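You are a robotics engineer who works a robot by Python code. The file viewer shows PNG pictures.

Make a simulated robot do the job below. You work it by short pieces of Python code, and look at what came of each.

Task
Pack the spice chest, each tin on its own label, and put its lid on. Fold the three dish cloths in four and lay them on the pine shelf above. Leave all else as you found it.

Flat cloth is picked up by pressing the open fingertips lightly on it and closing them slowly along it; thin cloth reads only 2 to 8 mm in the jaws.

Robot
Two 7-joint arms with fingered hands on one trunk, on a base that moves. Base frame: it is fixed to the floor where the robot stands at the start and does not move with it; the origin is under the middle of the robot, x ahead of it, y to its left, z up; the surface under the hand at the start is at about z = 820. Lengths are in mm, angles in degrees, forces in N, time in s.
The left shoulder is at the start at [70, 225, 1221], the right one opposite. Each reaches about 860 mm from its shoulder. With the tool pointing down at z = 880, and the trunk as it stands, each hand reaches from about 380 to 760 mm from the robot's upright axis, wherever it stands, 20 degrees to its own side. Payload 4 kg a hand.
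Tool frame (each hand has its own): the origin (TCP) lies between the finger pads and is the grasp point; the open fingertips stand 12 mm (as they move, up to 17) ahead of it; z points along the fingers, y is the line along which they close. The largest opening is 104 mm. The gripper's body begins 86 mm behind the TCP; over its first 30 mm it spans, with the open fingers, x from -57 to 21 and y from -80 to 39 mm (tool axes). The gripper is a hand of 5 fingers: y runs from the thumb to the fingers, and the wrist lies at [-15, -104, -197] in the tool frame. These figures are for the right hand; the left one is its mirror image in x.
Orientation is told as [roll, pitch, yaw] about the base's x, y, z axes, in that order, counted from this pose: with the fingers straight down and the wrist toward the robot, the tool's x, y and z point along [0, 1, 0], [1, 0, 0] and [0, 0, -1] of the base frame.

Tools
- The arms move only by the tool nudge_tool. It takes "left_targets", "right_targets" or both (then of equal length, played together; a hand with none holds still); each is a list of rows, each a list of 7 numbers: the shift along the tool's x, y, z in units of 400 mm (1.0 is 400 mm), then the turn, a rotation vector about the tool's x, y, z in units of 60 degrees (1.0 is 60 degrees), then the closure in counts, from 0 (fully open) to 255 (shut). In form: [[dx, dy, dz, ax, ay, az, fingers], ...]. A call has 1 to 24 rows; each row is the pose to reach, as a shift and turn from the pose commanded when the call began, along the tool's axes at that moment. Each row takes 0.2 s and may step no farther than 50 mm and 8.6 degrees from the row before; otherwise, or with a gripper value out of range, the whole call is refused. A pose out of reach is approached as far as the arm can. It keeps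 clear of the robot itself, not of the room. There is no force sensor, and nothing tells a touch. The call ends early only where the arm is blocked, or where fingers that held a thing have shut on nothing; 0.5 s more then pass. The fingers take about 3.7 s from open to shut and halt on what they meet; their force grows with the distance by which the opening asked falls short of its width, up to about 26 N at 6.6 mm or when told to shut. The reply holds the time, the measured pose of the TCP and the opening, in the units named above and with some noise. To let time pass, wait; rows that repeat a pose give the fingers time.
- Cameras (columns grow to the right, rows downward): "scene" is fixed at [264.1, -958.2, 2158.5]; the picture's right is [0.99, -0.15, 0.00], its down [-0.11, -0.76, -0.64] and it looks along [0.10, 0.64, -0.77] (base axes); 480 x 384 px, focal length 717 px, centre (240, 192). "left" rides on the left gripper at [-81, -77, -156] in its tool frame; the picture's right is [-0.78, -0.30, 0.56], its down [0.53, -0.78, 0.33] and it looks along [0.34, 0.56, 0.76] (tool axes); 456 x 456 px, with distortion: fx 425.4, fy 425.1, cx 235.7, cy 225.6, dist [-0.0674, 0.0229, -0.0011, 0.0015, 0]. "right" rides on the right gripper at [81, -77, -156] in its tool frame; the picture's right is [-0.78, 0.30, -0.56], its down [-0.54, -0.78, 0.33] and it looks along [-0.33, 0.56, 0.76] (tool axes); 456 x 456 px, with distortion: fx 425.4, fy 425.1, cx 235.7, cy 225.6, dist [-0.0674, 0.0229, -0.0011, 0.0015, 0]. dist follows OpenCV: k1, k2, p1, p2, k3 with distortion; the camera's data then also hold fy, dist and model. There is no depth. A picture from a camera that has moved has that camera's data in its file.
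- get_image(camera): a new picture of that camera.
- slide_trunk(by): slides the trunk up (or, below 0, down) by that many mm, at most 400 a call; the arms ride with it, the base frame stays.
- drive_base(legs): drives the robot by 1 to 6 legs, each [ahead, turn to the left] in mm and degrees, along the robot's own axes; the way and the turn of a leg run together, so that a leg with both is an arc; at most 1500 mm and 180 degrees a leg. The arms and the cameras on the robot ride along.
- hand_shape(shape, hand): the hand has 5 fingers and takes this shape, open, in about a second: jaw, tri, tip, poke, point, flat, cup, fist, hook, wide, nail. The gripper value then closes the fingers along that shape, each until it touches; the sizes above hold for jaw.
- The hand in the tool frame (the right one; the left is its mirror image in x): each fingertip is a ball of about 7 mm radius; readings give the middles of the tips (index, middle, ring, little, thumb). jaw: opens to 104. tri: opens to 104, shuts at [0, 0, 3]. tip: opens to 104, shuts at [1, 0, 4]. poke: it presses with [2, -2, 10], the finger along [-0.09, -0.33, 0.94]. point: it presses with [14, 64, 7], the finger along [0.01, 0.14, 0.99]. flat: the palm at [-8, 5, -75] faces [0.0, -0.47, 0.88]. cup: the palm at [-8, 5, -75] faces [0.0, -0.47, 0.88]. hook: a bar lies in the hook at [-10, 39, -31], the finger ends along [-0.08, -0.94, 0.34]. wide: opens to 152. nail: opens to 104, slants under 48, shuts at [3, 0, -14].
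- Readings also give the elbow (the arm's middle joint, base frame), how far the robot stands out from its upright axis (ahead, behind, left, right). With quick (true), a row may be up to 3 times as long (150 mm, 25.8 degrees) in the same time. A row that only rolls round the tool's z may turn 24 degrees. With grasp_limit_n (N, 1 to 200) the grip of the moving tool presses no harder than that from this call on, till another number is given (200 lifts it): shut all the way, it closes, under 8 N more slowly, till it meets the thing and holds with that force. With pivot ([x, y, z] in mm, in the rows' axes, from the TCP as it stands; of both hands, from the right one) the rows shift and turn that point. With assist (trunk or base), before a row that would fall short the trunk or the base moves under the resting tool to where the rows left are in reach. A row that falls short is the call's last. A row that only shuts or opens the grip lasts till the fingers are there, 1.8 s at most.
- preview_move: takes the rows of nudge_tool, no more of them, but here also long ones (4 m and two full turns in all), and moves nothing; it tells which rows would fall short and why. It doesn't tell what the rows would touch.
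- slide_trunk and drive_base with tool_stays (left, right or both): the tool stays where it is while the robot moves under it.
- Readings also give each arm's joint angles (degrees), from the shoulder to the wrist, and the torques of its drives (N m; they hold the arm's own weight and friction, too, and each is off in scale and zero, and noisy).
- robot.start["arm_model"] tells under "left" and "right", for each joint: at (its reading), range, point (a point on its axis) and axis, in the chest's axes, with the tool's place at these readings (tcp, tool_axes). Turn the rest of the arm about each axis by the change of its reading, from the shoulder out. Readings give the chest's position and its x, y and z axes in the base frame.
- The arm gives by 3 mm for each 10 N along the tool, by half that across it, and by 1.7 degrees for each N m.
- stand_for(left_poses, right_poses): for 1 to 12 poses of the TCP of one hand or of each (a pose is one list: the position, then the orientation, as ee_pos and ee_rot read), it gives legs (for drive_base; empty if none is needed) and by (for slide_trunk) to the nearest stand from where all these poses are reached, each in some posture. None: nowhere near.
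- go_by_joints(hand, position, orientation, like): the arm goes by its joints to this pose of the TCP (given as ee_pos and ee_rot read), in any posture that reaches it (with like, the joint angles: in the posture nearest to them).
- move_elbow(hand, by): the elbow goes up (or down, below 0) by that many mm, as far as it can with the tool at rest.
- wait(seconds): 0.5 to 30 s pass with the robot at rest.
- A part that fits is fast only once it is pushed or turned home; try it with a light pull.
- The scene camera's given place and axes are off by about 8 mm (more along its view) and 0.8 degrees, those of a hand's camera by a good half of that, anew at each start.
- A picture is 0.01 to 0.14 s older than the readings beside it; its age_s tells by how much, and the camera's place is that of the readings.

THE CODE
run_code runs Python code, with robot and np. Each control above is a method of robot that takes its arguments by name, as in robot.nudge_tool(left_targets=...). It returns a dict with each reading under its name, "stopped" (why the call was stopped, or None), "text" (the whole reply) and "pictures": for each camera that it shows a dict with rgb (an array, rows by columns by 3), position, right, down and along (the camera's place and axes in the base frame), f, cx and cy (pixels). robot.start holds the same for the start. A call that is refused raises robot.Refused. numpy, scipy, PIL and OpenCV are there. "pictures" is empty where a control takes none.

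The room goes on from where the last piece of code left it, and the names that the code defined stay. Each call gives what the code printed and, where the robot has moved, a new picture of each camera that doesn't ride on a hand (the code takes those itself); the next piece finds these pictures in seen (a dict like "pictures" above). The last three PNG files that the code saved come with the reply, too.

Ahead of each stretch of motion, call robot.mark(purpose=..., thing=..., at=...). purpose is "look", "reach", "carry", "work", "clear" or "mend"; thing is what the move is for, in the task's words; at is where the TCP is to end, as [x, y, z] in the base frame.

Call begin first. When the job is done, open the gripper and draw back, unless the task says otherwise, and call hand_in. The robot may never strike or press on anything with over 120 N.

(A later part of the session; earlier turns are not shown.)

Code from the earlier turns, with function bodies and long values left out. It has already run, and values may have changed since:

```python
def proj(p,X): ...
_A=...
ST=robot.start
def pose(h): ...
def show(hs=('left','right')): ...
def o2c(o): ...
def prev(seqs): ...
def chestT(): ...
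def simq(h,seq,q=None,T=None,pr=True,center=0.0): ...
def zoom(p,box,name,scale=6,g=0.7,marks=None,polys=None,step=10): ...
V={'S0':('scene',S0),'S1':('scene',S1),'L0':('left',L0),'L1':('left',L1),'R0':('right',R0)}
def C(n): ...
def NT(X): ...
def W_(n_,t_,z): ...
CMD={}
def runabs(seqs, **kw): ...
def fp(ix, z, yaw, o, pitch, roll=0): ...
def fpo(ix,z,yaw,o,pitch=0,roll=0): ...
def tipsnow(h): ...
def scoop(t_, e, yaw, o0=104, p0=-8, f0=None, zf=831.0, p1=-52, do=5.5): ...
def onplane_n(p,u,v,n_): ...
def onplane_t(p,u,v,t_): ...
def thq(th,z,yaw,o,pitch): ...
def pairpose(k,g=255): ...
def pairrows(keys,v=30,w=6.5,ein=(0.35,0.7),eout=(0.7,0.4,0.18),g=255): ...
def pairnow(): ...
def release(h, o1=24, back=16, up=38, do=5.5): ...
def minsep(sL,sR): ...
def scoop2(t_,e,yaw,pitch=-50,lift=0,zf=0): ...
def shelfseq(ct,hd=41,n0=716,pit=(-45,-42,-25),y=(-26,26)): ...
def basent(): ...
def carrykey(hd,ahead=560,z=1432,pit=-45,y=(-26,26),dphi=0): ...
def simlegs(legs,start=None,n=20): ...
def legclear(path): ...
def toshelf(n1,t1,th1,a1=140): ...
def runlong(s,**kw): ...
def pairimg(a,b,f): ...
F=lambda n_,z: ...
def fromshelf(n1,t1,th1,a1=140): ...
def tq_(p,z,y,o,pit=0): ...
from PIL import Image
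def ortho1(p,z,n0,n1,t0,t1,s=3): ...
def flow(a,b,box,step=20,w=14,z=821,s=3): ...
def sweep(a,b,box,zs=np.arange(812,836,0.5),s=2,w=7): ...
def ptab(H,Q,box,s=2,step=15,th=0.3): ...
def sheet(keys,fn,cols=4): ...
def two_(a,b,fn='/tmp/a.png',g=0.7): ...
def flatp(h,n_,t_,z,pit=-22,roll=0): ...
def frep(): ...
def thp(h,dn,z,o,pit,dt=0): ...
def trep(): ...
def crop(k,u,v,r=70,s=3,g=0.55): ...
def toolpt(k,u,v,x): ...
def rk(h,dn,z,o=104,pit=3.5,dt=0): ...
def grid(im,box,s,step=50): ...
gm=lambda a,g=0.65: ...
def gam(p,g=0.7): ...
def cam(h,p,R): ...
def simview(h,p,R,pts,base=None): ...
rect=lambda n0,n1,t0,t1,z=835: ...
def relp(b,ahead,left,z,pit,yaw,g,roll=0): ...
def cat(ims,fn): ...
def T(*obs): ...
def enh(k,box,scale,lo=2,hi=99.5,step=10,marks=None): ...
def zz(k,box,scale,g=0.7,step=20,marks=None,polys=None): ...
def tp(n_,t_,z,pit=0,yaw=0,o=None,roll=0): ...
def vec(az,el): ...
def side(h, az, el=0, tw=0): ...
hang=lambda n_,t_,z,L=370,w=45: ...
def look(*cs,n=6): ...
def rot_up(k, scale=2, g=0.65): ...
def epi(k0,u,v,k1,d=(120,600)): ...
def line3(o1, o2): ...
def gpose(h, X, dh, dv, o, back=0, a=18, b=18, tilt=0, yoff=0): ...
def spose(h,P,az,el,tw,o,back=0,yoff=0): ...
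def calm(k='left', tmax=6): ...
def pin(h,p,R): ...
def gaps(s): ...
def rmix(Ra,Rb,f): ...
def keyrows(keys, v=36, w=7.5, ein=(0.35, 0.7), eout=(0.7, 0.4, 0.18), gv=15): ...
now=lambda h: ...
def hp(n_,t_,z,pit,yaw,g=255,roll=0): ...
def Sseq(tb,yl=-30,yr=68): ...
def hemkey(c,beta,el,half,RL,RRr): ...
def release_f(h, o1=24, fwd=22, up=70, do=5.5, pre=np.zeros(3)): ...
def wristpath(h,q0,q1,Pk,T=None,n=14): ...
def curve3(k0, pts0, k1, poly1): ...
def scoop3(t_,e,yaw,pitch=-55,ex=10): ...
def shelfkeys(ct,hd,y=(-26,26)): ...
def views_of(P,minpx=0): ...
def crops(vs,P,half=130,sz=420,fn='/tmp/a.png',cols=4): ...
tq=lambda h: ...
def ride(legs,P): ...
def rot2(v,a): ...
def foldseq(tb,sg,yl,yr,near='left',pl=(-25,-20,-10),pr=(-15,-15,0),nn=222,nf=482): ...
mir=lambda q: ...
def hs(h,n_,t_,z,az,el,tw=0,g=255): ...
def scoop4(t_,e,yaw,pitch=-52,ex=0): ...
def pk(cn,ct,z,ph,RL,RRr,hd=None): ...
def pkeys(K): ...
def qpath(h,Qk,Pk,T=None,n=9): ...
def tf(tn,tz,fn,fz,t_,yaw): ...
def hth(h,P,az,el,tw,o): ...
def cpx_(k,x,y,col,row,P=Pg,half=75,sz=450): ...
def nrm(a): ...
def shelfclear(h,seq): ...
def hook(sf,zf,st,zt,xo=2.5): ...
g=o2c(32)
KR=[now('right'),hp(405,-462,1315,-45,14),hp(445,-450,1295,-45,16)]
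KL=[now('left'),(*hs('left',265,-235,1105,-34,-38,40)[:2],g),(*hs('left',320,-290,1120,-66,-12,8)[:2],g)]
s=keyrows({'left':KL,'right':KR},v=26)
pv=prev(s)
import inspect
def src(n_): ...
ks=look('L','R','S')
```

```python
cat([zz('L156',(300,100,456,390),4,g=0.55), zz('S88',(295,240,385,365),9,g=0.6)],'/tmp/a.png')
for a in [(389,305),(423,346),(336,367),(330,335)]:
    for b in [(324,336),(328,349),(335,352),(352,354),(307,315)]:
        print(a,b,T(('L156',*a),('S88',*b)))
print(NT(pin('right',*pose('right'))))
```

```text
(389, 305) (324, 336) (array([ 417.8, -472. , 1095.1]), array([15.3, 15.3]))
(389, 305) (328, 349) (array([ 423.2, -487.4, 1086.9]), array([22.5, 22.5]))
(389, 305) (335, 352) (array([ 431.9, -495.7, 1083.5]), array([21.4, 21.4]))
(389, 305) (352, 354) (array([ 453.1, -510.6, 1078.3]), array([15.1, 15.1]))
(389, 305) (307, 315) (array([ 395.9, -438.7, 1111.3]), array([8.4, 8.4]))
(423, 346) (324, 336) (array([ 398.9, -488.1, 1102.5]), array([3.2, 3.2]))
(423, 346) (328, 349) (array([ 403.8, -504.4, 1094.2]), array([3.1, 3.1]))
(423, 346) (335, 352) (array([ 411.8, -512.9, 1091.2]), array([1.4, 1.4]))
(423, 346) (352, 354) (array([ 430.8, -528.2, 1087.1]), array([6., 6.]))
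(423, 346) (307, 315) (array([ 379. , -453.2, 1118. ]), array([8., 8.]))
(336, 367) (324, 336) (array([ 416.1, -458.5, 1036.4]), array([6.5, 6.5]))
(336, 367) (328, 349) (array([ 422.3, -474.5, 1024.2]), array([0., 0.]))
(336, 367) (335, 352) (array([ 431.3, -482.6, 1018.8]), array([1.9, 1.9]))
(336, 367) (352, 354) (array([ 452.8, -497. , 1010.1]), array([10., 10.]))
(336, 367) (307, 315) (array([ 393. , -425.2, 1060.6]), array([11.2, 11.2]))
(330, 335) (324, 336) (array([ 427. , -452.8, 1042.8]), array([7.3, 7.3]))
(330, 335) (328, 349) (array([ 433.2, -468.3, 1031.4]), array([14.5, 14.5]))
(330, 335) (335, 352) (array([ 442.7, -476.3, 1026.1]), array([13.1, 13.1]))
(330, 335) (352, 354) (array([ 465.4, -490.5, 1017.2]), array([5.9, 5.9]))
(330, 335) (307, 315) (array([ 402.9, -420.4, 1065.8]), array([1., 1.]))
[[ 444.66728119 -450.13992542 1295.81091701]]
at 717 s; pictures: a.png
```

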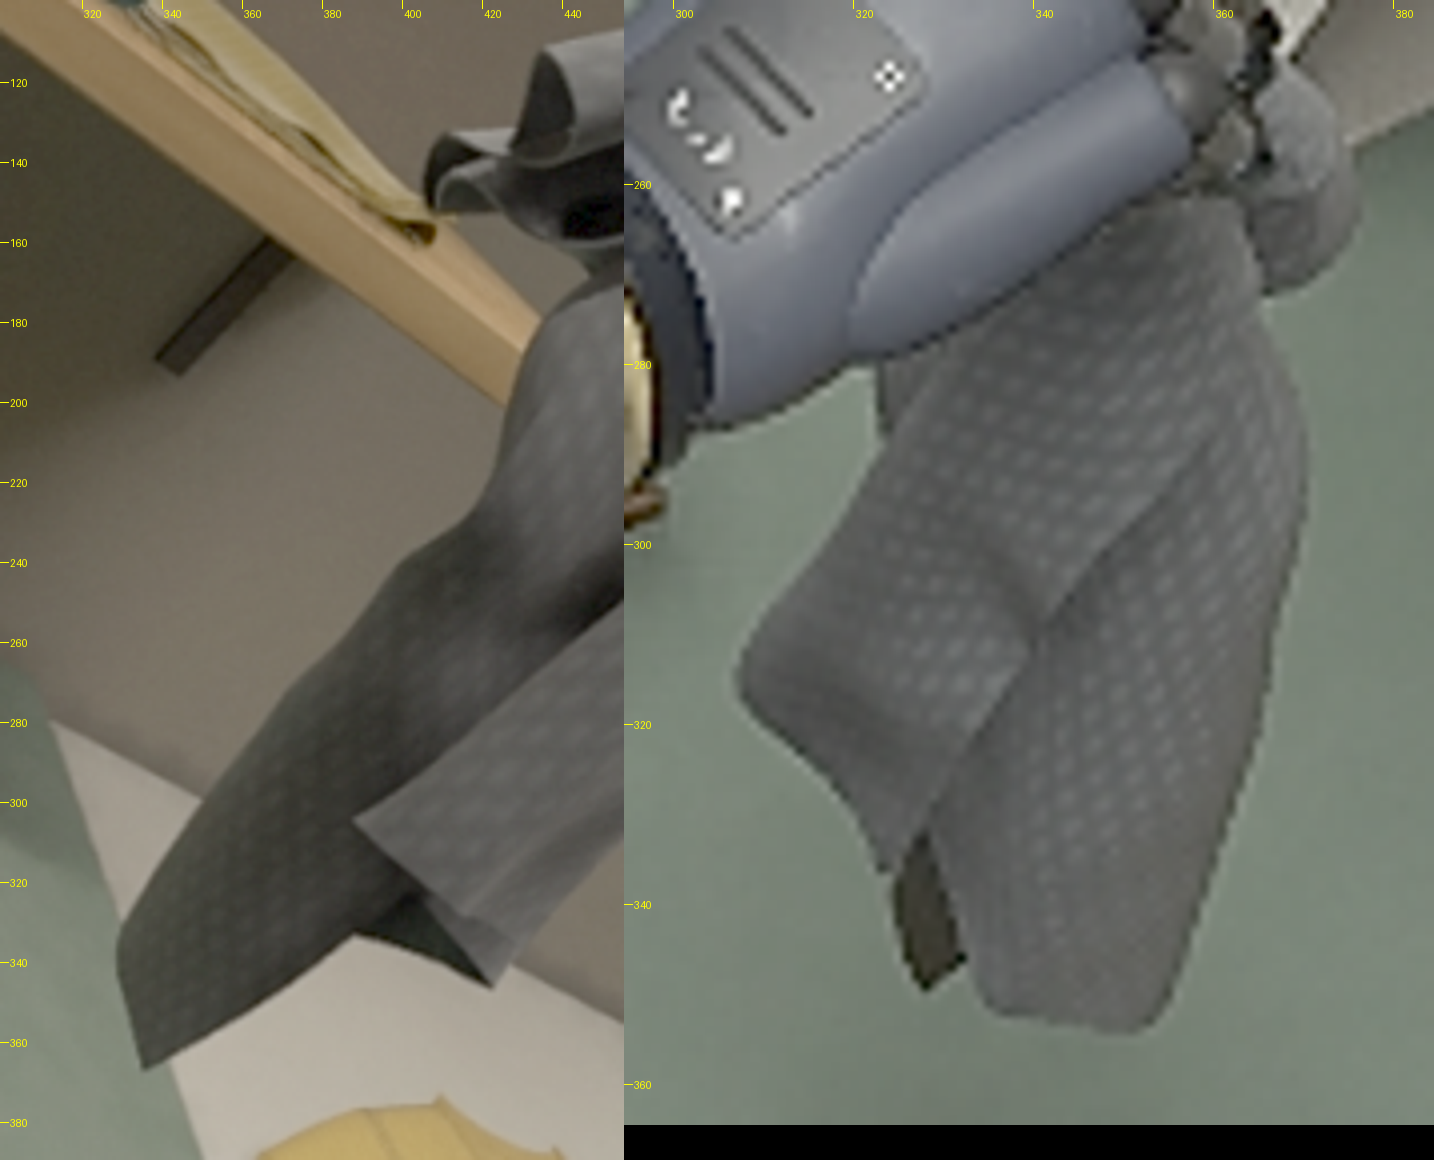

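```python
for b in [(323,290),(322,280),(324,296)]: print(b,T(('L156',389,305),('S88',*b)))
print(T(('L156',412,328),('S88',307,315)))
for n_ in [380,390,400,410,420,430,440]:
    X=onplane_n(C('L156'),389,305,n_); print(n_,np.round(X,1), proj(C('S88'),X if abs(X[0]-n_)>1e-3 else W_(*X)).round(1))
```

```text
(323, 290) (array([ 414.4, -427.4, 1123.4]), array([16.5, 16.5]))
(322, 280) (array([ 412.6, -417.3, 1130.2]), array([23.1, 23.1]))
(324, 296) (array([ 416. , -433.9, 1119.4]), array([12.7, 12.7]))
(array([ 385.6, -448.6, 1117.2]), array([1.2, 1.2]))
380 [ 380.  -410.4 1125.9] [[295.  295.2]]
390 [ 390.  -421.4 1121.1] [[302.8 300.3]]
400 [ 400.  -432.4 1116.2] [[310.7 305.4]]
410 [ 410.  -443.4 1111.4] [[318.5 310.6]]
420 [ 420.  -454.4 1106.6] [[326.4 315.7]]
430 [ 430.  -465.5 1101.8] [[334.3 320.8]]
440 [ 440.  -476.5 1097. ] [[342.2 326. ]]
at 717 s; pictures: none, as the robot has not moved
```

```python
print(_A['left'][5])
Tc=chestT(); qL=np.array(ST['left_joint angles']); qR=np.array(ST['right_joint angles'])
for z in [1130,1180,1230]:
  for az in [-40,-55,-70]:
    for el in [-10,10,25]:
        tgt=hs('left',420,-440,z,az,el)
        w=[('now',now('left')),('g',tgt)]
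        o=simq('left',keyrows({'left':[now('left'),tgt]})['left'],pr=False,center=0.05)
        print(z,az,el,o[-1][0].round(),round(o[-1][2],1))
for yaw in [50,65,80]:
    for z in [1330,1380]:
        o=simq('right',keyrows({'right':[now('right'),hp(460,-430,z,-45,yaw)]})['right'],pr=False,center=0.05); print(yaw,z,o[-1][0].round(),round(o[-1][2],1))
```

```text
[[ -66.  170.]
 [ -23.  147.]
 [-147.  147.]
 [   2.  144.]
 [-164.  164.]
 [-115.  115.]
 [-172.  172.]]
1130 -40 -10 [ 29.  -7. -44.  93. -26. -46. 121.] 0.0
1130 -40 10 [ 13. -23. -25.  85. -44.  -9. 124.] 0.0
1130 -40 25 [ 21. -13. -39.  73.  61.  24.  43.] 0.0
1130 -55 -10 [ 33.  -0. -42.  92.   3. -36. 102.] 0.0
1130 -55 10 [ 23.  -8. -33.  84.  13.  -9.  90.] 0.0
1130 -55 25 [ 28.  -4. -44.  73.  49.  17.  71.] 0.0
1130 -70 -10 [ 45.  10. -51.  85.  40. -24.  85.] 0.0
1130 -70 10 [ 45.  10. -60.  77.  56.   4.  82.] 0.0
1130 -70 25 [ 47.   8. -70.  67.  57.  27.  95.] 0.0
1180 -40 -10 [ 35.  -6. -46.  97. -21. -54. 121.] 0.0
1180 -40 10 [ 20. -17. -33.  90. -42. -22. 131.] 0.0
1180 -40 25 [ 25. -11. -43.  80.  87.  26.  20.] 0.0
1180 -55 -10 [ 38.   0. -43.  96.   5. -43. 105.] 0.0
1180 -55 10 [ 26.  -8. -34.  89.   5. -17. 100.] 0.0
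1180 -55 25 [ 25. -10. -34.  80.  36.   4.  75.] 0.0
1180 -70 -10 [ 48.   9. -49.  88.  39. -31.  88.] 0.0
1180 -70 10 [ 42.   8. -50.  82.  51.  -7.  82.] 0.0
1180 -70 25 [ 47.   8. -63.  74.  60.  18.  88.] 0.0
1230 -40 -10 [ 42.  -6. -47.  99. -15. -61. 121.] 0.0
1230 -40 10 [ 27. -14. -38.  94. -36. -33. 132.] 0.0
1230 -40 25 [ 19. -23. -29.  86. -81. -12. 172.] 0.2
1230 -55 -10 [ 45.   1. -44.  98.   8. -49. 107.] 0.0
1230 -55 10 [ 32.  -7. -35.  93.   1. -25. 108.] 0.0
1230 -55 25 [ 25. -14. -29.  86.  17.  -5.  90.] 0.0
1230 -70 -10 [ 53.   9. -48.  91.  39. -37.  92.] 0.0
1230 -70 10 [ 43.   5. -44.  87.  45. -16.  87.] 0.0
1230 -70 25 [ 44.   6. -53.  80.  62.   7.  81.] 0.0
50 1330 [ 66.  48. -39. 104.  60. -45.  17.] 0.0
50 1380 [ 74.  46. -39. 101.  63. -51.  16.] 0.0
65 1330 [ 65.  45. -33.  93.  89. -47. -15.] 0.0
65 1380 [ 72.  43. -33.  89.  88. -53. -12.] 0.0
80 1330 [ 65.  34. -20.  78. 100. -67. -37.] 0.0
80 1380 [ 72.  33. -22.  74. 100. -69. -33.] 0.0
at 717 s; pictures: none, as the robot has not moved
```

```python
Rr0=pose('right'); P0=pin('right',*Rr0)
tR=hp(450,-420,1395,-45,62); tL=hs('left',345,-345,1200,-58,3,0,o2c(32))
s=keyrows({'left':[now('left'),tL],'right':[now('right'),tR]},v=22,w=4.5)
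print(len(s['left']),minsep(s['left'],s['right'])); print(prev(s))
o=simq('left',s['left'],pr=False,center=0.05); print([x[0].round() for x in o[::4]])
```

```text
13 [218, 223, 228, 224, 221, 218, 215, 212, 210, 207, 206, 205, 205]
every row is in reach
[array([ 43.,  43., -59., 107.,  28., -10., 106.]), array([ 30.,  31., -40., 109.,  38., -21.,  88.]), array([ 24.,  17., -30., 111.,  34., -30.,  86.]), array([ 23.,  11., -28., 112.,  28., -33.,  89.])]
at 717 s; pictures: scene
```

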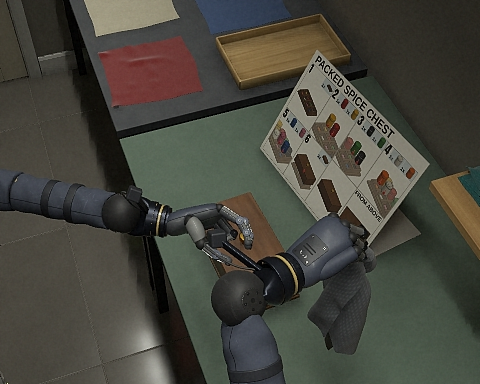

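```python
robot.mark(purpose='reach',thing='grey dish cloth (free corner)',at=list(map(float,tL[0].round())))
CMD.clear(); r=runabs(s); print(r['stopped']); calm('left'); ks=look('L','R','S'); show()
two_(ks[0],ks[1]); cat([zz(ks[2],(280,150,440,350),5)],'/tmp/b.png')
```

```text
None
['L157', 'R158', 'S89']
left [402.8, -269.5, 1199.2] [-92.9, 0.0, 42.9] open 32.5 q [35, 26, -46, 112, 7, -27, 127] elb [-72.0, -80.0, 1061.0]
right [520.2, -329.4, 1398.9] [0.1, -45.1, 72.8] open 0.0 q [71, 37, -26, 93, 77, -59, -5] elb [373.0, -716.0, 1229.0]
base [-120.7, -513.8, 29.7] chest [-118.8, -515.2, 1301.3] t 720.1
at 721 s; pictures: scene, a.png, b.png
```

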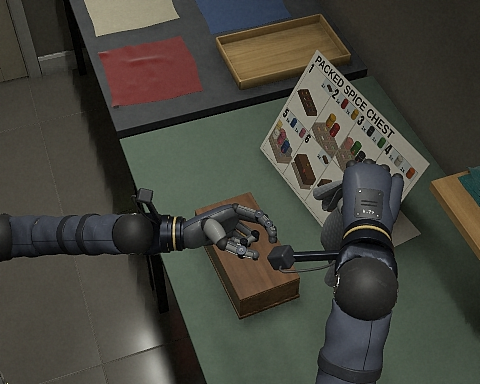

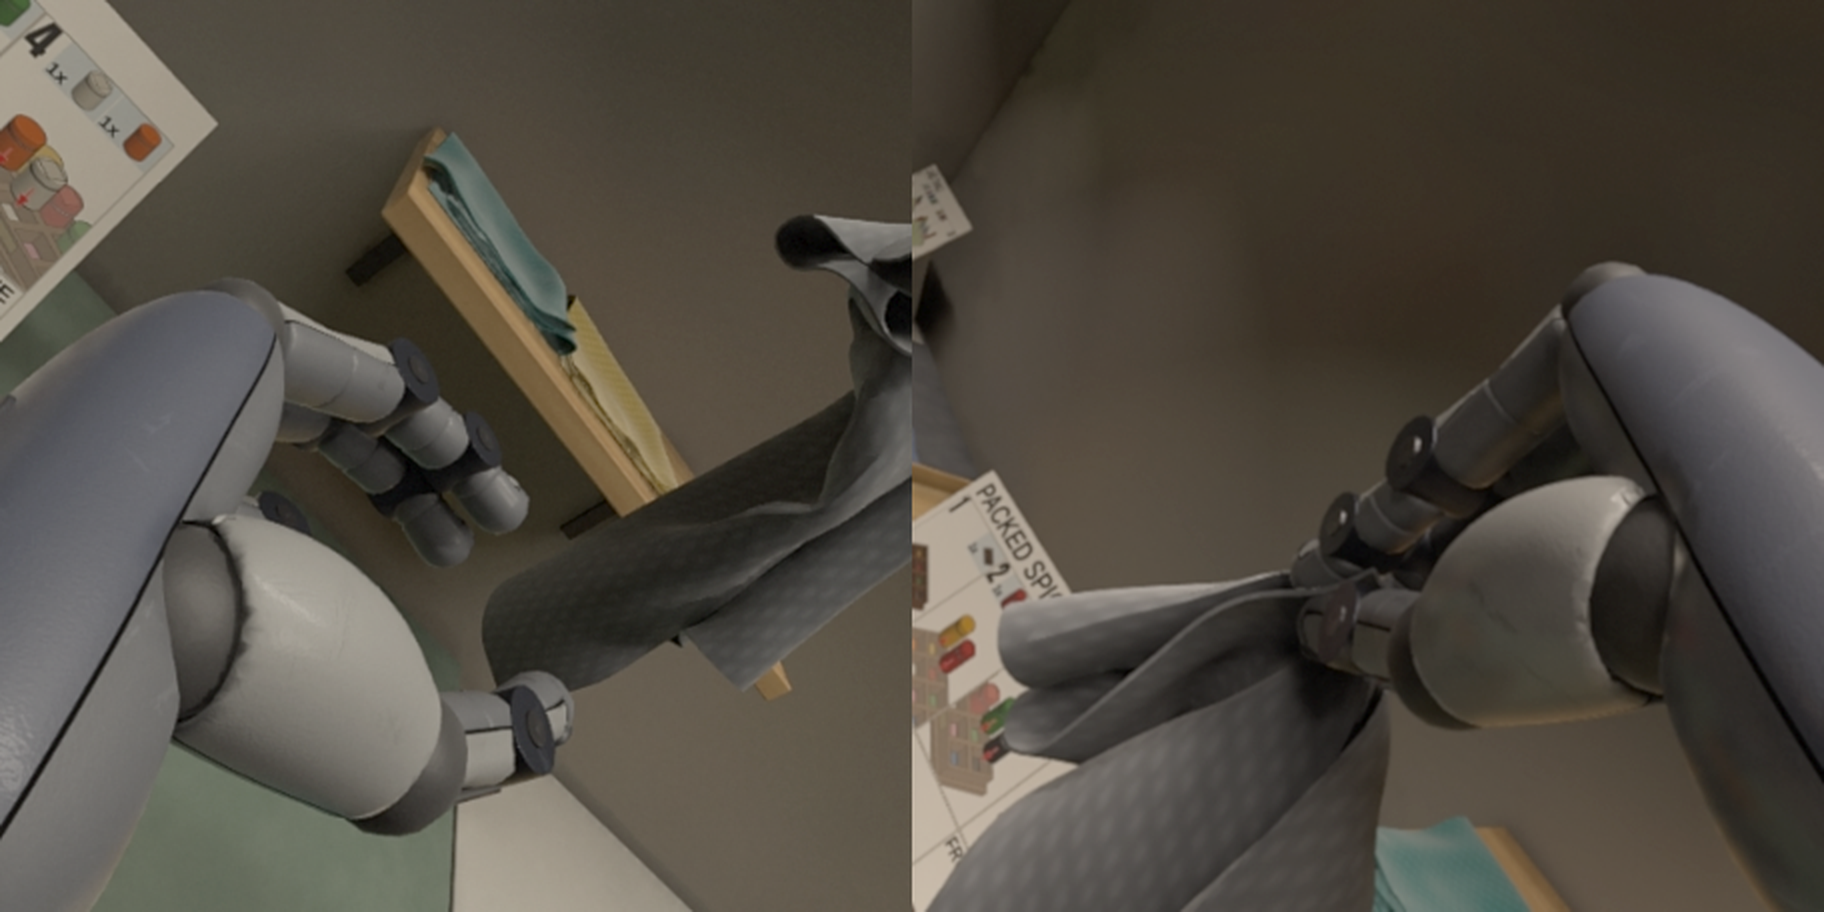

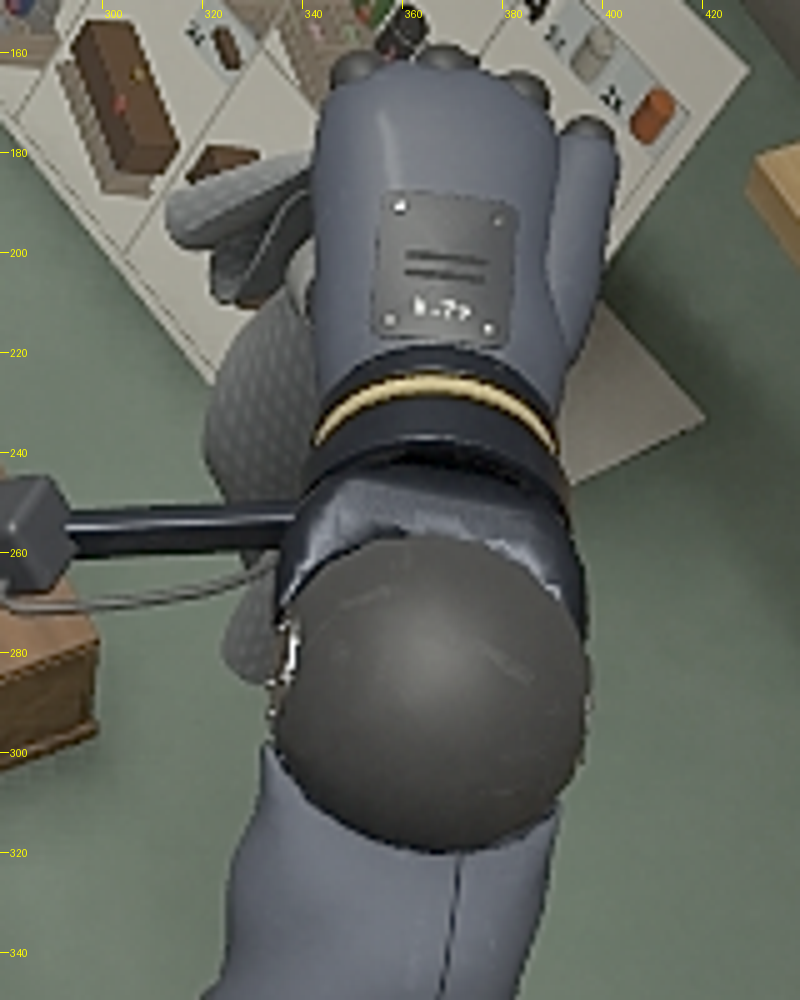

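```python
cat([zz('L157',(230,180,456,370),6,g=0.5)],'/tmp/a.png')
Rr1=pose('right'); Rd=Rr1[1]@Rr0[1].T; 
def moved(k,newk,Rd,p0,p1):
    p=dict(C(k)); p['position']=p1+Rd@(np.array(p['position'])-p0)
    for a in ['right','down','along']: p[a]=Rd@np.array(p[a])
    V[newk]=(V[k][0],p)+tuple(V[k][2:])
moved('L156','L156m',Rd,Rr0[0],Rr1[0]); moved('S88','S88m',Rd,Rr0[0],Rr1[0])
print('X',T(('L156m',389,305),('L157',341,315)))
print('F',T(('L156m',412,328),('L157',372,344)))
print('crease',T(('L156m',423,346),('L157',340,322)),T(('L156m',423,346),('S88m',324,336)))
print('Y',T(('L156m',336,367),('S88m',328,349)))
```

```text
X (array([ 424.2, -437.4, 1206. ]), array([1.7, 1.7]))
F (array([ 409.4, -459.6, 1213. ]), array([3., 3.]))
crease (array([ 470.7, -482.6, 1188.2]), array([2.3, 2.3])) (array([ 441.1, -474.2, 1198.6]), array([5.1, 5.1]))
Y (array([ 447.4, -447.9, 1120.7]), array([2., 2.]))
at 721 s; pictures: a.png
```

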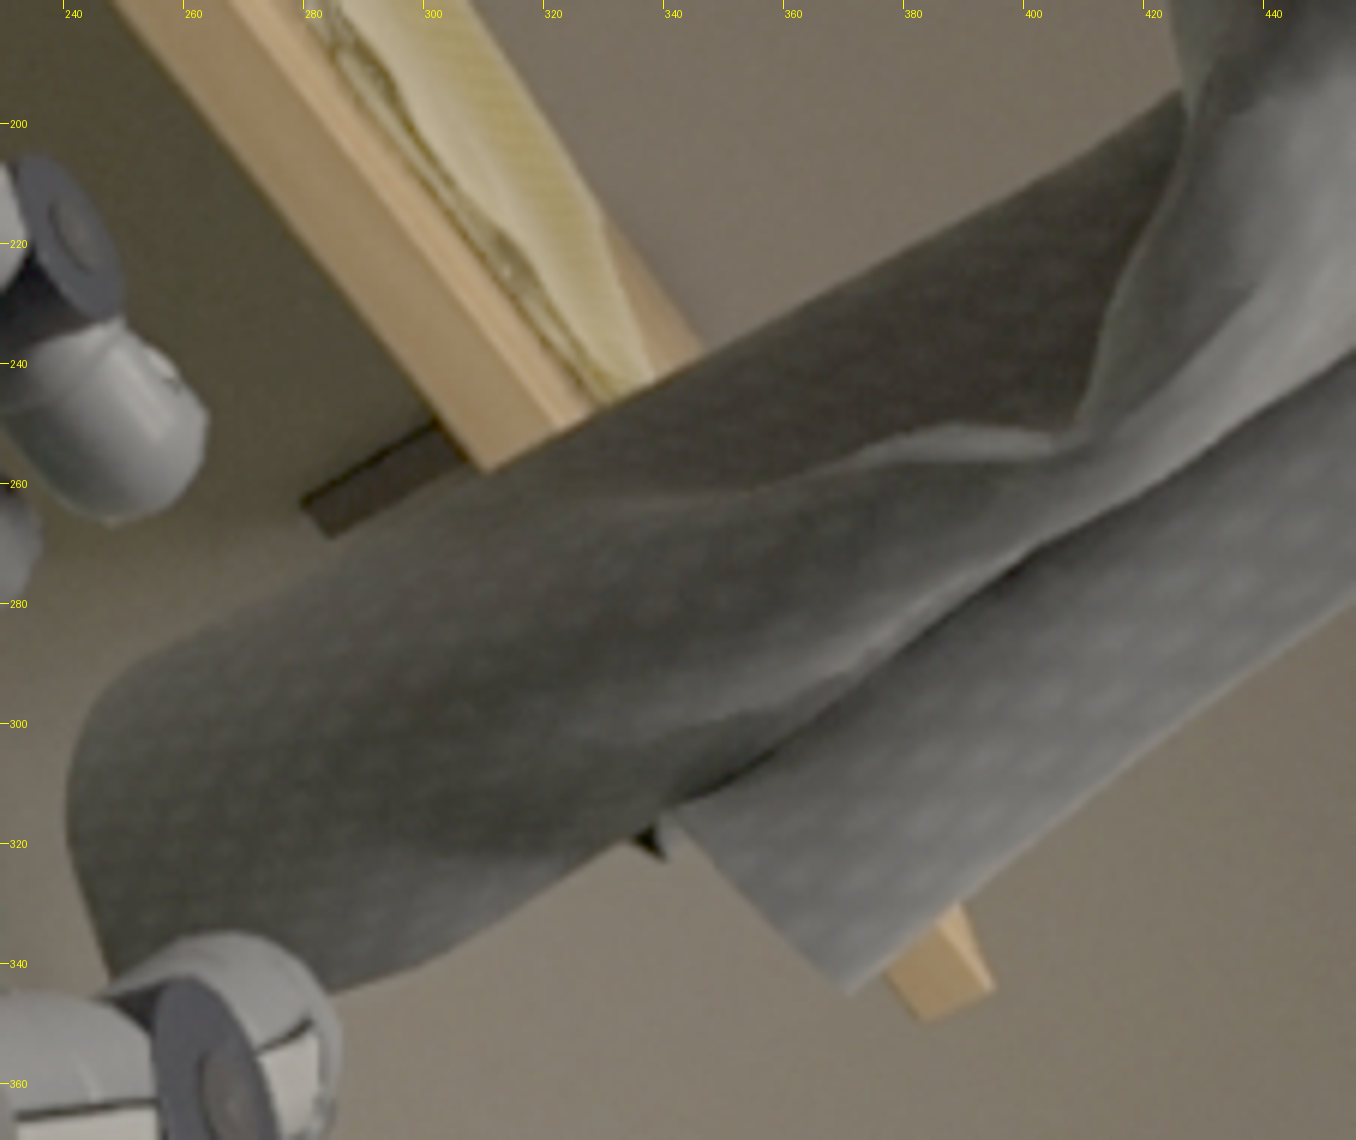

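```python
print(proj(C('L157'),W_(447.4,-447.9,1120.7)))
print(curve3('L156m',[(350,360),(365,350),(377,342),(388,333),(405,322)],'L157',[(255,357),(285,345),(300,340),(320,328),(335,319),(350,310),(370,292),(400,272)]))
print(curve3('L156m',[(336,367),(333,355),(330,345),(329,338),(331,330)],'L157',[(254,360),(248,342),(243,327),(240,315),(242,300),(248,290)]))
print(curve3('S88m',[(328,349),(325,345),(324,338),(333,345)],'L156m',[(405,322),(388,333),(365,350),(336,367),(329,338),(331,330),(350,300)]))
print(curve3('S88m',[(335,352),(345,353),(352,354),(356,348)],'L157',[(254,360),(248,342),(243,327),(240,315),(242,300),(248,290),(280,276)]))
print(curve3('S88m',[(335,352),(345,353),(352,354),(356,348)],'L156m',[(336,367),(329,338),(331,330),(350,300)]))
print(NT(C('L157')['position']),C('L157')['position'],NT(C('L156m')['position']),NT(C('S88m')['position']))
```

```text
[[248.1595757  353.92027358]]
[[ 4.4400e+02 -4.5230e+02  1.1366e+03  1.0000e-01]
 [ 4.4260e+02 -4.5350e+02  1.1549e+03  4.0000e-01]
 [ 4.4180e+02 -4.5450e+02  1.1687e+03  8.0000e-01]
 [ 4.4310e+02 -4.5460e+02  1.1805e+03  1.0000e-01]
 [ 4.4680e+02 -4.5650e+02  1.1970e+03  7.0000e-01]]
[[ 4.3890e+02 -4.4920e+02  1.1249e+03  1.3000e+00]
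 [ 4.3950e+02 -4.3980e+02  1.1293e+03  1.0000e-01]
 [ 4.4400e+02 -4.3170e+02  1.1313e+03  1.0000e-01]
 [ 4.4970e+02 -4.2650e+02  1.1322e+03  1.0000e-01]
 [ 4.6510e+02 -4.2210e+02  1.1316e+03  1.0000e-01]]
[[ 4.4910e+02 -4.5140e+02  1.1311e+03  0.0000e+00]
 [ 4.4280e+02 -4.5190e+02  1.1412e+03  1.0000e-01]
 [ 4.3930e+02 -4.5370e+02  1.1658e+03  1.0000e-01]
 [ 4.5710e+02 -4.5500e+02  1.1581e+03  3.0000e-01]]
[[ 4.6110e+02 -4.4610e+02  1.1212e+03  1.0000e-01]
 [ 4.7730e+02 -4.3960e+02  1.1201e+03  2.0000e-01]
 [ 4.8900e+02 -4.3630e+02  1.1205e+03  4.0000e-01]
 [ 4.9210e+02 -4.2740e+02  1.1301e+03  0.0000e+00]]
[[ 4.6070e+02 -4.4320e+02  1.1166e+03  7.0000e-01]
 [ 4.7680e+02 -4.3560e+02  1.1130e+03  0.0000e+00]
 [ 4.8830e+02 -4.3040e+02  1.1102e+03  1.0000e-01]
 [ 4.9120e+02 -4.2140e+02  1.1190e+03  4.0000e-01]]
[[ 195.60634932 -245.4664021  1270.632781  ]] [ 238.27267518 -204.30793112 1270.632781  ] [[  85.04268949 -428.86160924 1317.07993963]] [[  580.47763154 -1060.78141897  2256.72488182]]
at 721 s; pictures: none, as the robot has not moved
```

```python
print(curve3('L156m',[(389,305),(400,296),(410,288),(430,271),(455,251)],'L157',[(335,319),(341,315),(360,304),(380,287),(400,272),(420,260),(456,238)]))
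print(curve3('L156m',[(389,305),(395,311),(400,316),(406,322),(412,328)],'L157',[(338,312),(341,315),(350,323),(360,333),(371,345)]))
print(np.round(ST['left_fingertips'],1))
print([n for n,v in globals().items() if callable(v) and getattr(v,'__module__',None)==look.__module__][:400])
for z in [1224]:
  for az in [-55,-65,-75]:
    for el in [0,10,20]:
        tgt=hs('left',440,-450,z,az,el)
        o=simq('left',keyrows({'left':[now('left'),tgt]})['left'],pr=False,center=0.05)
        print(z,az,el,o[-1][0].round(),round(o[-1][2],1))
for yaw in [85,95,105,115]:
    for t_ in [-420,-450]:
        o=simq('right',keyrows({'right':[now('right'),hp(450,t_,1395,-45,yaw)]})['right'],pr=False,center=0.05); print(yaw,t_,o[-1][0].round(),round(o[-1][2],1))
```

```text
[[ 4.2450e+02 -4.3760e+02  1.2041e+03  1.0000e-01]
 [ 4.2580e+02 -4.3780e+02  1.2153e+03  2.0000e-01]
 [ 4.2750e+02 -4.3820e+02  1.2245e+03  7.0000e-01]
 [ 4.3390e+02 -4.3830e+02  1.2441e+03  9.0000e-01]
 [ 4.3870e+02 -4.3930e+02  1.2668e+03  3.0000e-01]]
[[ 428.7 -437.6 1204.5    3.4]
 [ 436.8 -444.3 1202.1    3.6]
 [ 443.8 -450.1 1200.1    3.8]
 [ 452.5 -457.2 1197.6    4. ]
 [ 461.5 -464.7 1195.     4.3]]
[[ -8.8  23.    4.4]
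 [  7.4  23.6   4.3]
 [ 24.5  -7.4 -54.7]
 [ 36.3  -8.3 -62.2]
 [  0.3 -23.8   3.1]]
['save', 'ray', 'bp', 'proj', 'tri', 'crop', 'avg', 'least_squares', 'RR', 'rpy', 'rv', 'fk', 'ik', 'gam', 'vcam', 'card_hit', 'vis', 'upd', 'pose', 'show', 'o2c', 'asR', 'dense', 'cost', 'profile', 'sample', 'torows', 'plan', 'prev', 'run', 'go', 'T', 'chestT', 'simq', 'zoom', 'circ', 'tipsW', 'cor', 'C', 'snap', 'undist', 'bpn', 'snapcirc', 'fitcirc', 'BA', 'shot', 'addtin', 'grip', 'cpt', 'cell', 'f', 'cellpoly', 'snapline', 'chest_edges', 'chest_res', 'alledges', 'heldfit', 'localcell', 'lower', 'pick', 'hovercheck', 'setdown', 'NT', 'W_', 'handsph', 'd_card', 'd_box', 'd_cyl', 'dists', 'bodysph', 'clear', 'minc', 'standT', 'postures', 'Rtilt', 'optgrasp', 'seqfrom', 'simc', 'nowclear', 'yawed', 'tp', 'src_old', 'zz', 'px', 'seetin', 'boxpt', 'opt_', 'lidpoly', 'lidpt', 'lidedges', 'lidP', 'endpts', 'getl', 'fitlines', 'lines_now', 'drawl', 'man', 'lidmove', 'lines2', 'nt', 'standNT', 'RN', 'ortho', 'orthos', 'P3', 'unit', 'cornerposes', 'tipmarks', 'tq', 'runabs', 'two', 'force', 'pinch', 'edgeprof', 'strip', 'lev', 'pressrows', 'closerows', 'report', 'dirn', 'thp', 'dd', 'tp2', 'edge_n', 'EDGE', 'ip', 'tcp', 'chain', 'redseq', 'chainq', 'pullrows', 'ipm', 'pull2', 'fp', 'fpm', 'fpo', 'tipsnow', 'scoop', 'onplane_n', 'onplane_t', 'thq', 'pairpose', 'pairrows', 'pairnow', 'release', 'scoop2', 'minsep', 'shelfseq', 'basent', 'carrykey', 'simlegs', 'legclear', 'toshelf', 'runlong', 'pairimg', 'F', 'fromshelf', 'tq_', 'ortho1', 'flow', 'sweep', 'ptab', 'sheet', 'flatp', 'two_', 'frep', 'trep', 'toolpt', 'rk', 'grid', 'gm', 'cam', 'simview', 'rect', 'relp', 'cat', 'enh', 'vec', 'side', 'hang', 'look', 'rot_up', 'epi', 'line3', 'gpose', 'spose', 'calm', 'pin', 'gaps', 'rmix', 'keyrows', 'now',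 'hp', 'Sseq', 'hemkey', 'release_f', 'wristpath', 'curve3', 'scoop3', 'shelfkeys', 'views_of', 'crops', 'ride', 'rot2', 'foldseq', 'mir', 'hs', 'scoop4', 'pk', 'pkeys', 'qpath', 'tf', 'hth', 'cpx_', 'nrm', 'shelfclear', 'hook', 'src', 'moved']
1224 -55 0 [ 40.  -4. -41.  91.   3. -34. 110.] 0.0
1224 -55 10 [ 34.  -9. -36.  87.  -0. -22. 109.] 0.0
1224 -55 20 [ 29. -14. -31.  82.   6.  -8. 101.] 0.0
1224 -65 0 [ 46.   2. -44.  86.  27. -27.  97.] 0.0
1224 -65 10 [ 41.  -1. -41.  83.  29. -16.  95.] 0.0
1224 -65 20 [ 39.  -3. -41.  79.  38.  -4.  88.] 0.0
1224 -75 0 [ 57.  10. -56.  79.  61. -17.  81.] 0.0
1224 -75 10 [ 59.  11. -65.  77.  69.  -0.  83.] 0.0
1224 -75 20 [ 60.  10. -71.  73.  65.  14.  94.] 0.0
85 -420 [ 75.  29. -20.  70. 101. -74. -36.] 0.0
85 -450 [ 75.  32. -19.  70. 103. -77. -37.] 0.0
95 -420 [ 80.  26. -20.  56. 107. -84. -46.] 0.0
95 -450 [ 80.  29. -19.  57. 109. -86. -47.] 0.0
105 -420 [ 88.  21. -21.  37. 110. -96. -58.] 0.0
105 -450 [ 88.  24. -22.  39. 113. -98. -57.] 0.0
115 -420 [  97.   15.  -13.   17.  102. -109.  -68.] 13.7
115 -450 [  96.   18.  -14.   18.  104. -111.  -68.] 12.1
at 721 s; pictures: none, as the robot has not moved
```

```python
def hix(h,P,az,el,tw,o):
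    # pose that puts the index fingertip at P
    R=side(h,az,el,tw); return (W_(*P)-R@np.array([-8.8 if h=='left' else 8.8,o/2+7,4.4]),R,o2c(o))
Rr1=pose('right')
tR=hp(445,-420,1395,-45,95); tL=hix('left',(418,-368,1200),-62,10,0,36)
s=keyrows({'left':[now('left'),tL],'right':[now('right'),tR]},v=16,w=3.8)
print(len(s['left']),min(minsep(s['left'],s['right']))); print(prev(s))
Xp=W_(432.5,-448.4,1205); print(proj(cam('left',*tL[:2]),Xp))
robot.mark(purpose='reach',thing='grey dish cloth (free corner)',at=list(map(float,tL[0].round())))
r=runabs(s); print(r['stopped']); calm('left'); ks=look('L','S'); show()
cat([zz(ks[0],(200,150,456,420),4,g=0.5)],'/tmp/a.png')
```

```text
12 186
every row is in reach
[[322.90807752 327.35421738]]
None
['L158', 'S90']
left [459.4, -295.9, 1190.2] [-99.7, 0.2, 39.2] open 33.9 q [37, 15, -47, 95, 7, -14, 126] elb [-26.0, -120.0, 1053.0]
right [516.2, -330.3, 1398.6] [-0.3, -45.2, 106.3] open 0.0 q [80, 26, -20, 58, 108, -84, -46] elb [381.0, -650.0, 1266.0]
base [-120.7, -513.8, 29.7] chest [-118.7, -515.0, 1301.3] t 723.8
at 724 s; pictures: scene, a.png
```

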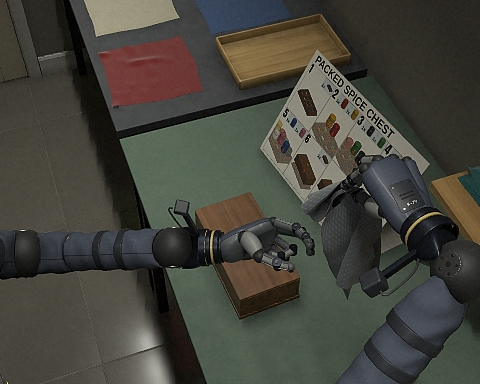

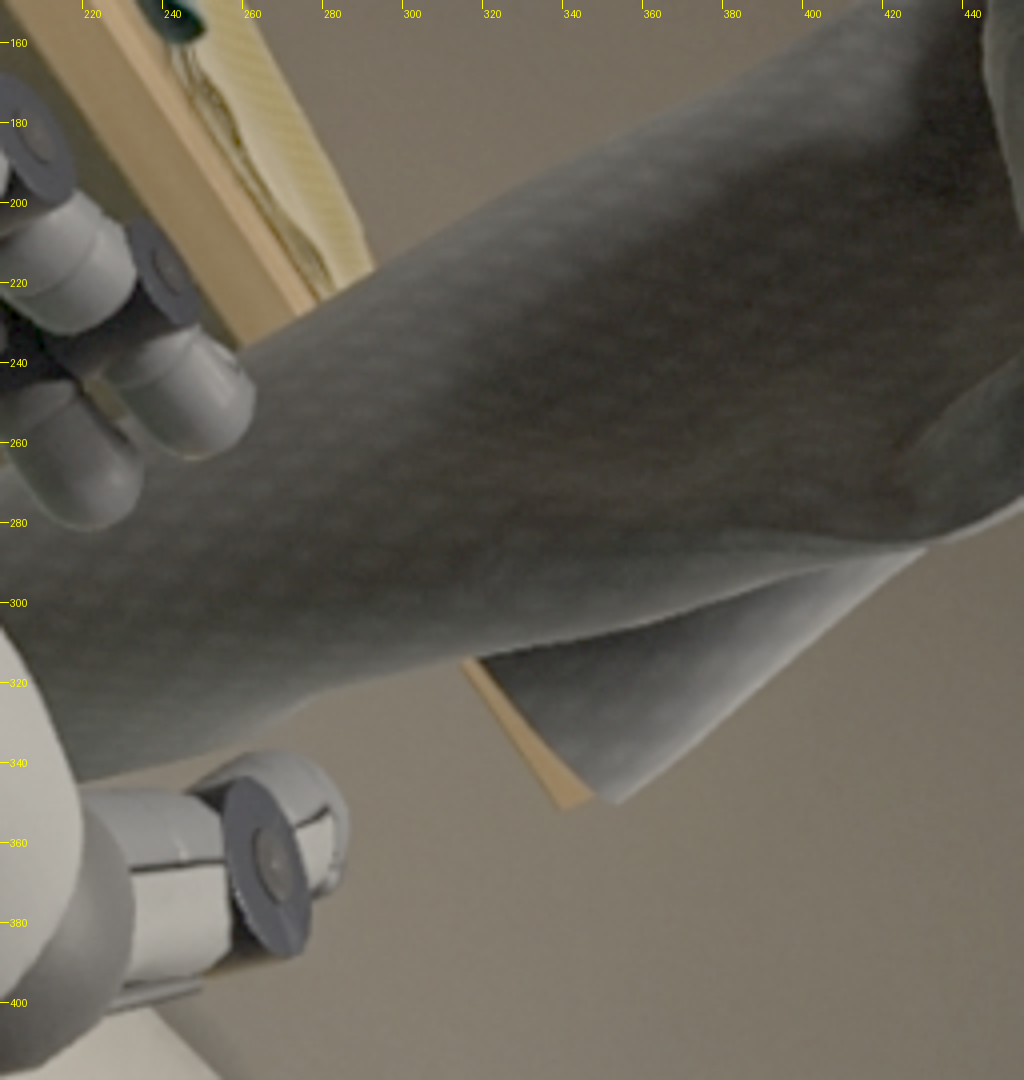

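```python
Rr2=pose('right')
for k,Rr in [('L156',Rr0),('S88',Rr0),('L157',Rr1),('S89',Rr1)]: moved(k,k+'m',Rr2[1]@Rr[1].T,Rr[0],Rr2[0])
kr=look('R')[0]
cat([zz('S90',(290,160,410,310),7,g=0.6),np.array(Image.fromarray(gm(V['L158'][1]['rgb'],0.55)).resize((912,912),Image.LANCZOS))],'/tmp/a.png')
print('Y',T(('L156m',336,367),('S88m',328,349)))
Y=W_(*T(('L156m',336,367),('S88m',328,349))[0]); print(proj(C('S90'),Y),proj(C('L158'),Y))
```

```text
['R159']
Y (array([ 459.5, -444. , 1120.4]), array([2., 2.]))
[[346.10544211 299.47499459]] [[200.57185011 350.23725955]]
at 724 s; pictures: a.png
```

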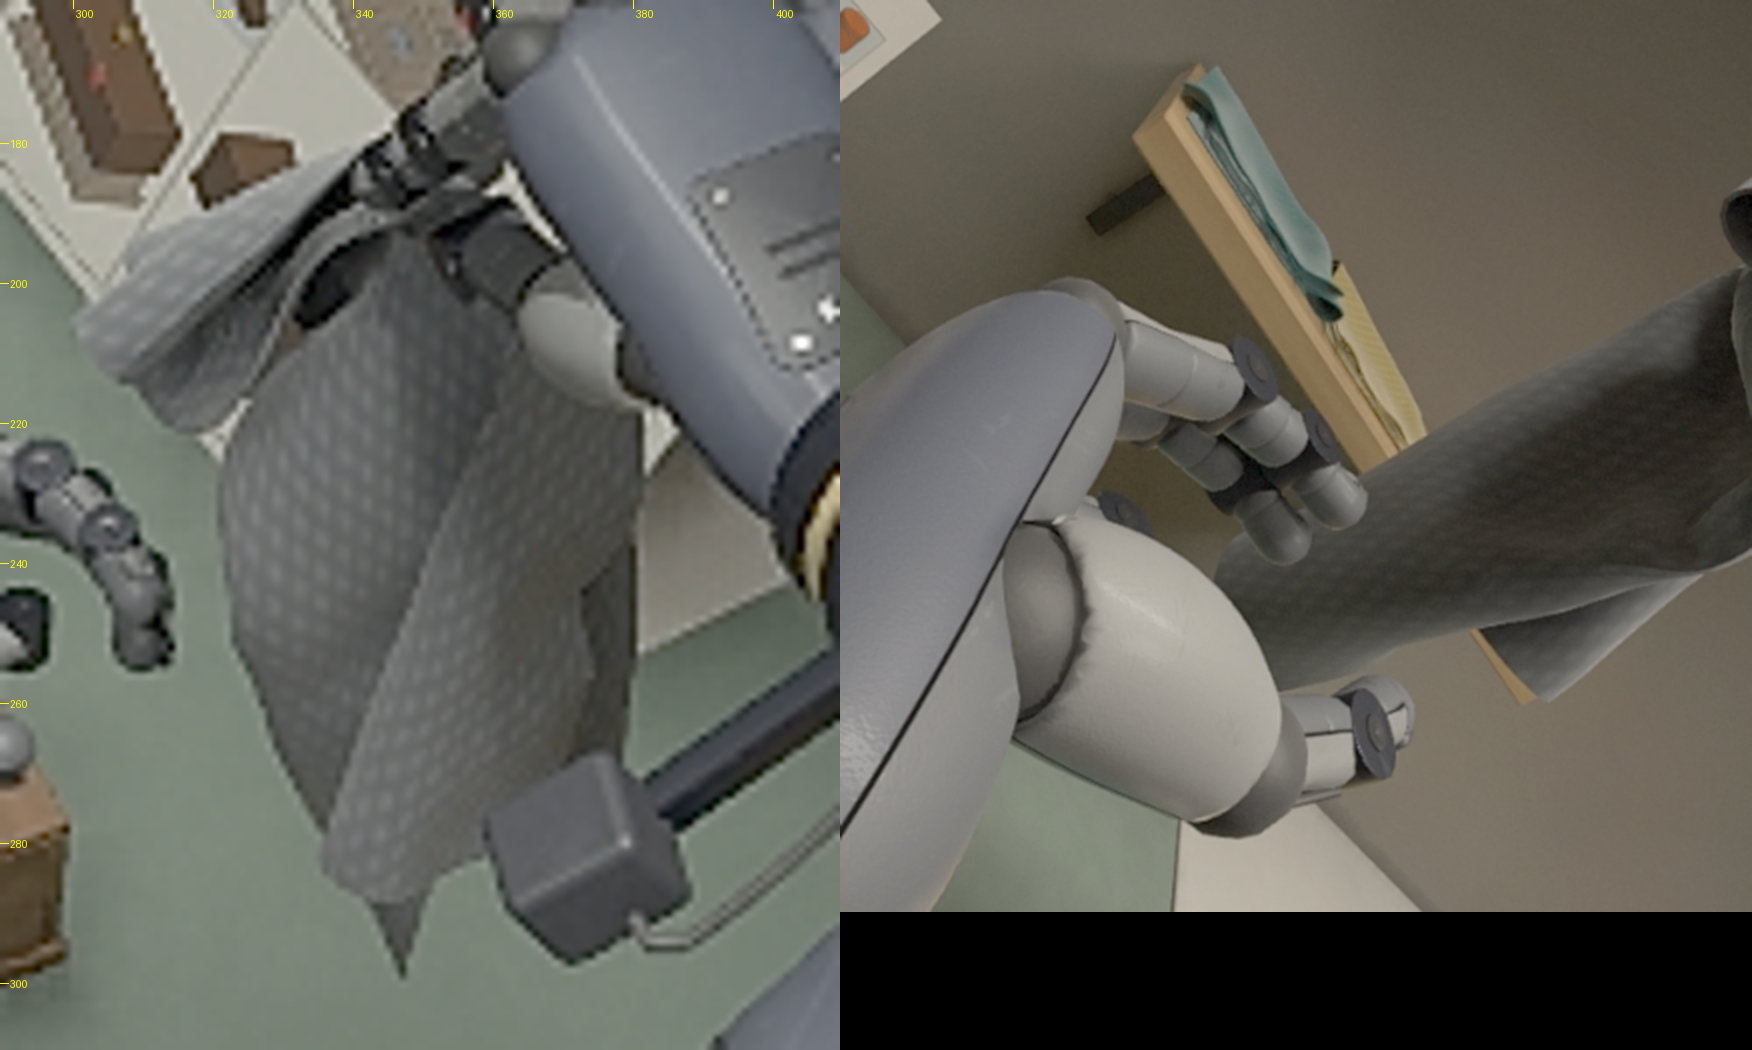

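```python
cat([zz('R159',(150,250,280,380),7,g=0.5),zz('S90',(325,165,375,215),18,g=0.55)],'/tmp/a.png')
cat([zz('R157',(30,250,280,456),4,g=0.5),zz('R159',(30,250,280,456),4,g=0.5)],'/tmp/b.png')
print(ST['right_opening'] if 'right_opening' in ST else [k for k in ST if 'right' in k]); print(np.round(ST['right_fingertips'],1))
```

```text
0.0
[[  7.3   1.7   3.6]
 [-12.2   1.3   3.8]
 [-24.7  -5.6 -66.2]
 [-36.7  -5.4 -69.5]
 [  0.1  -7.3   3.7]]
at 724 s; pictures: a.png, b.png
```

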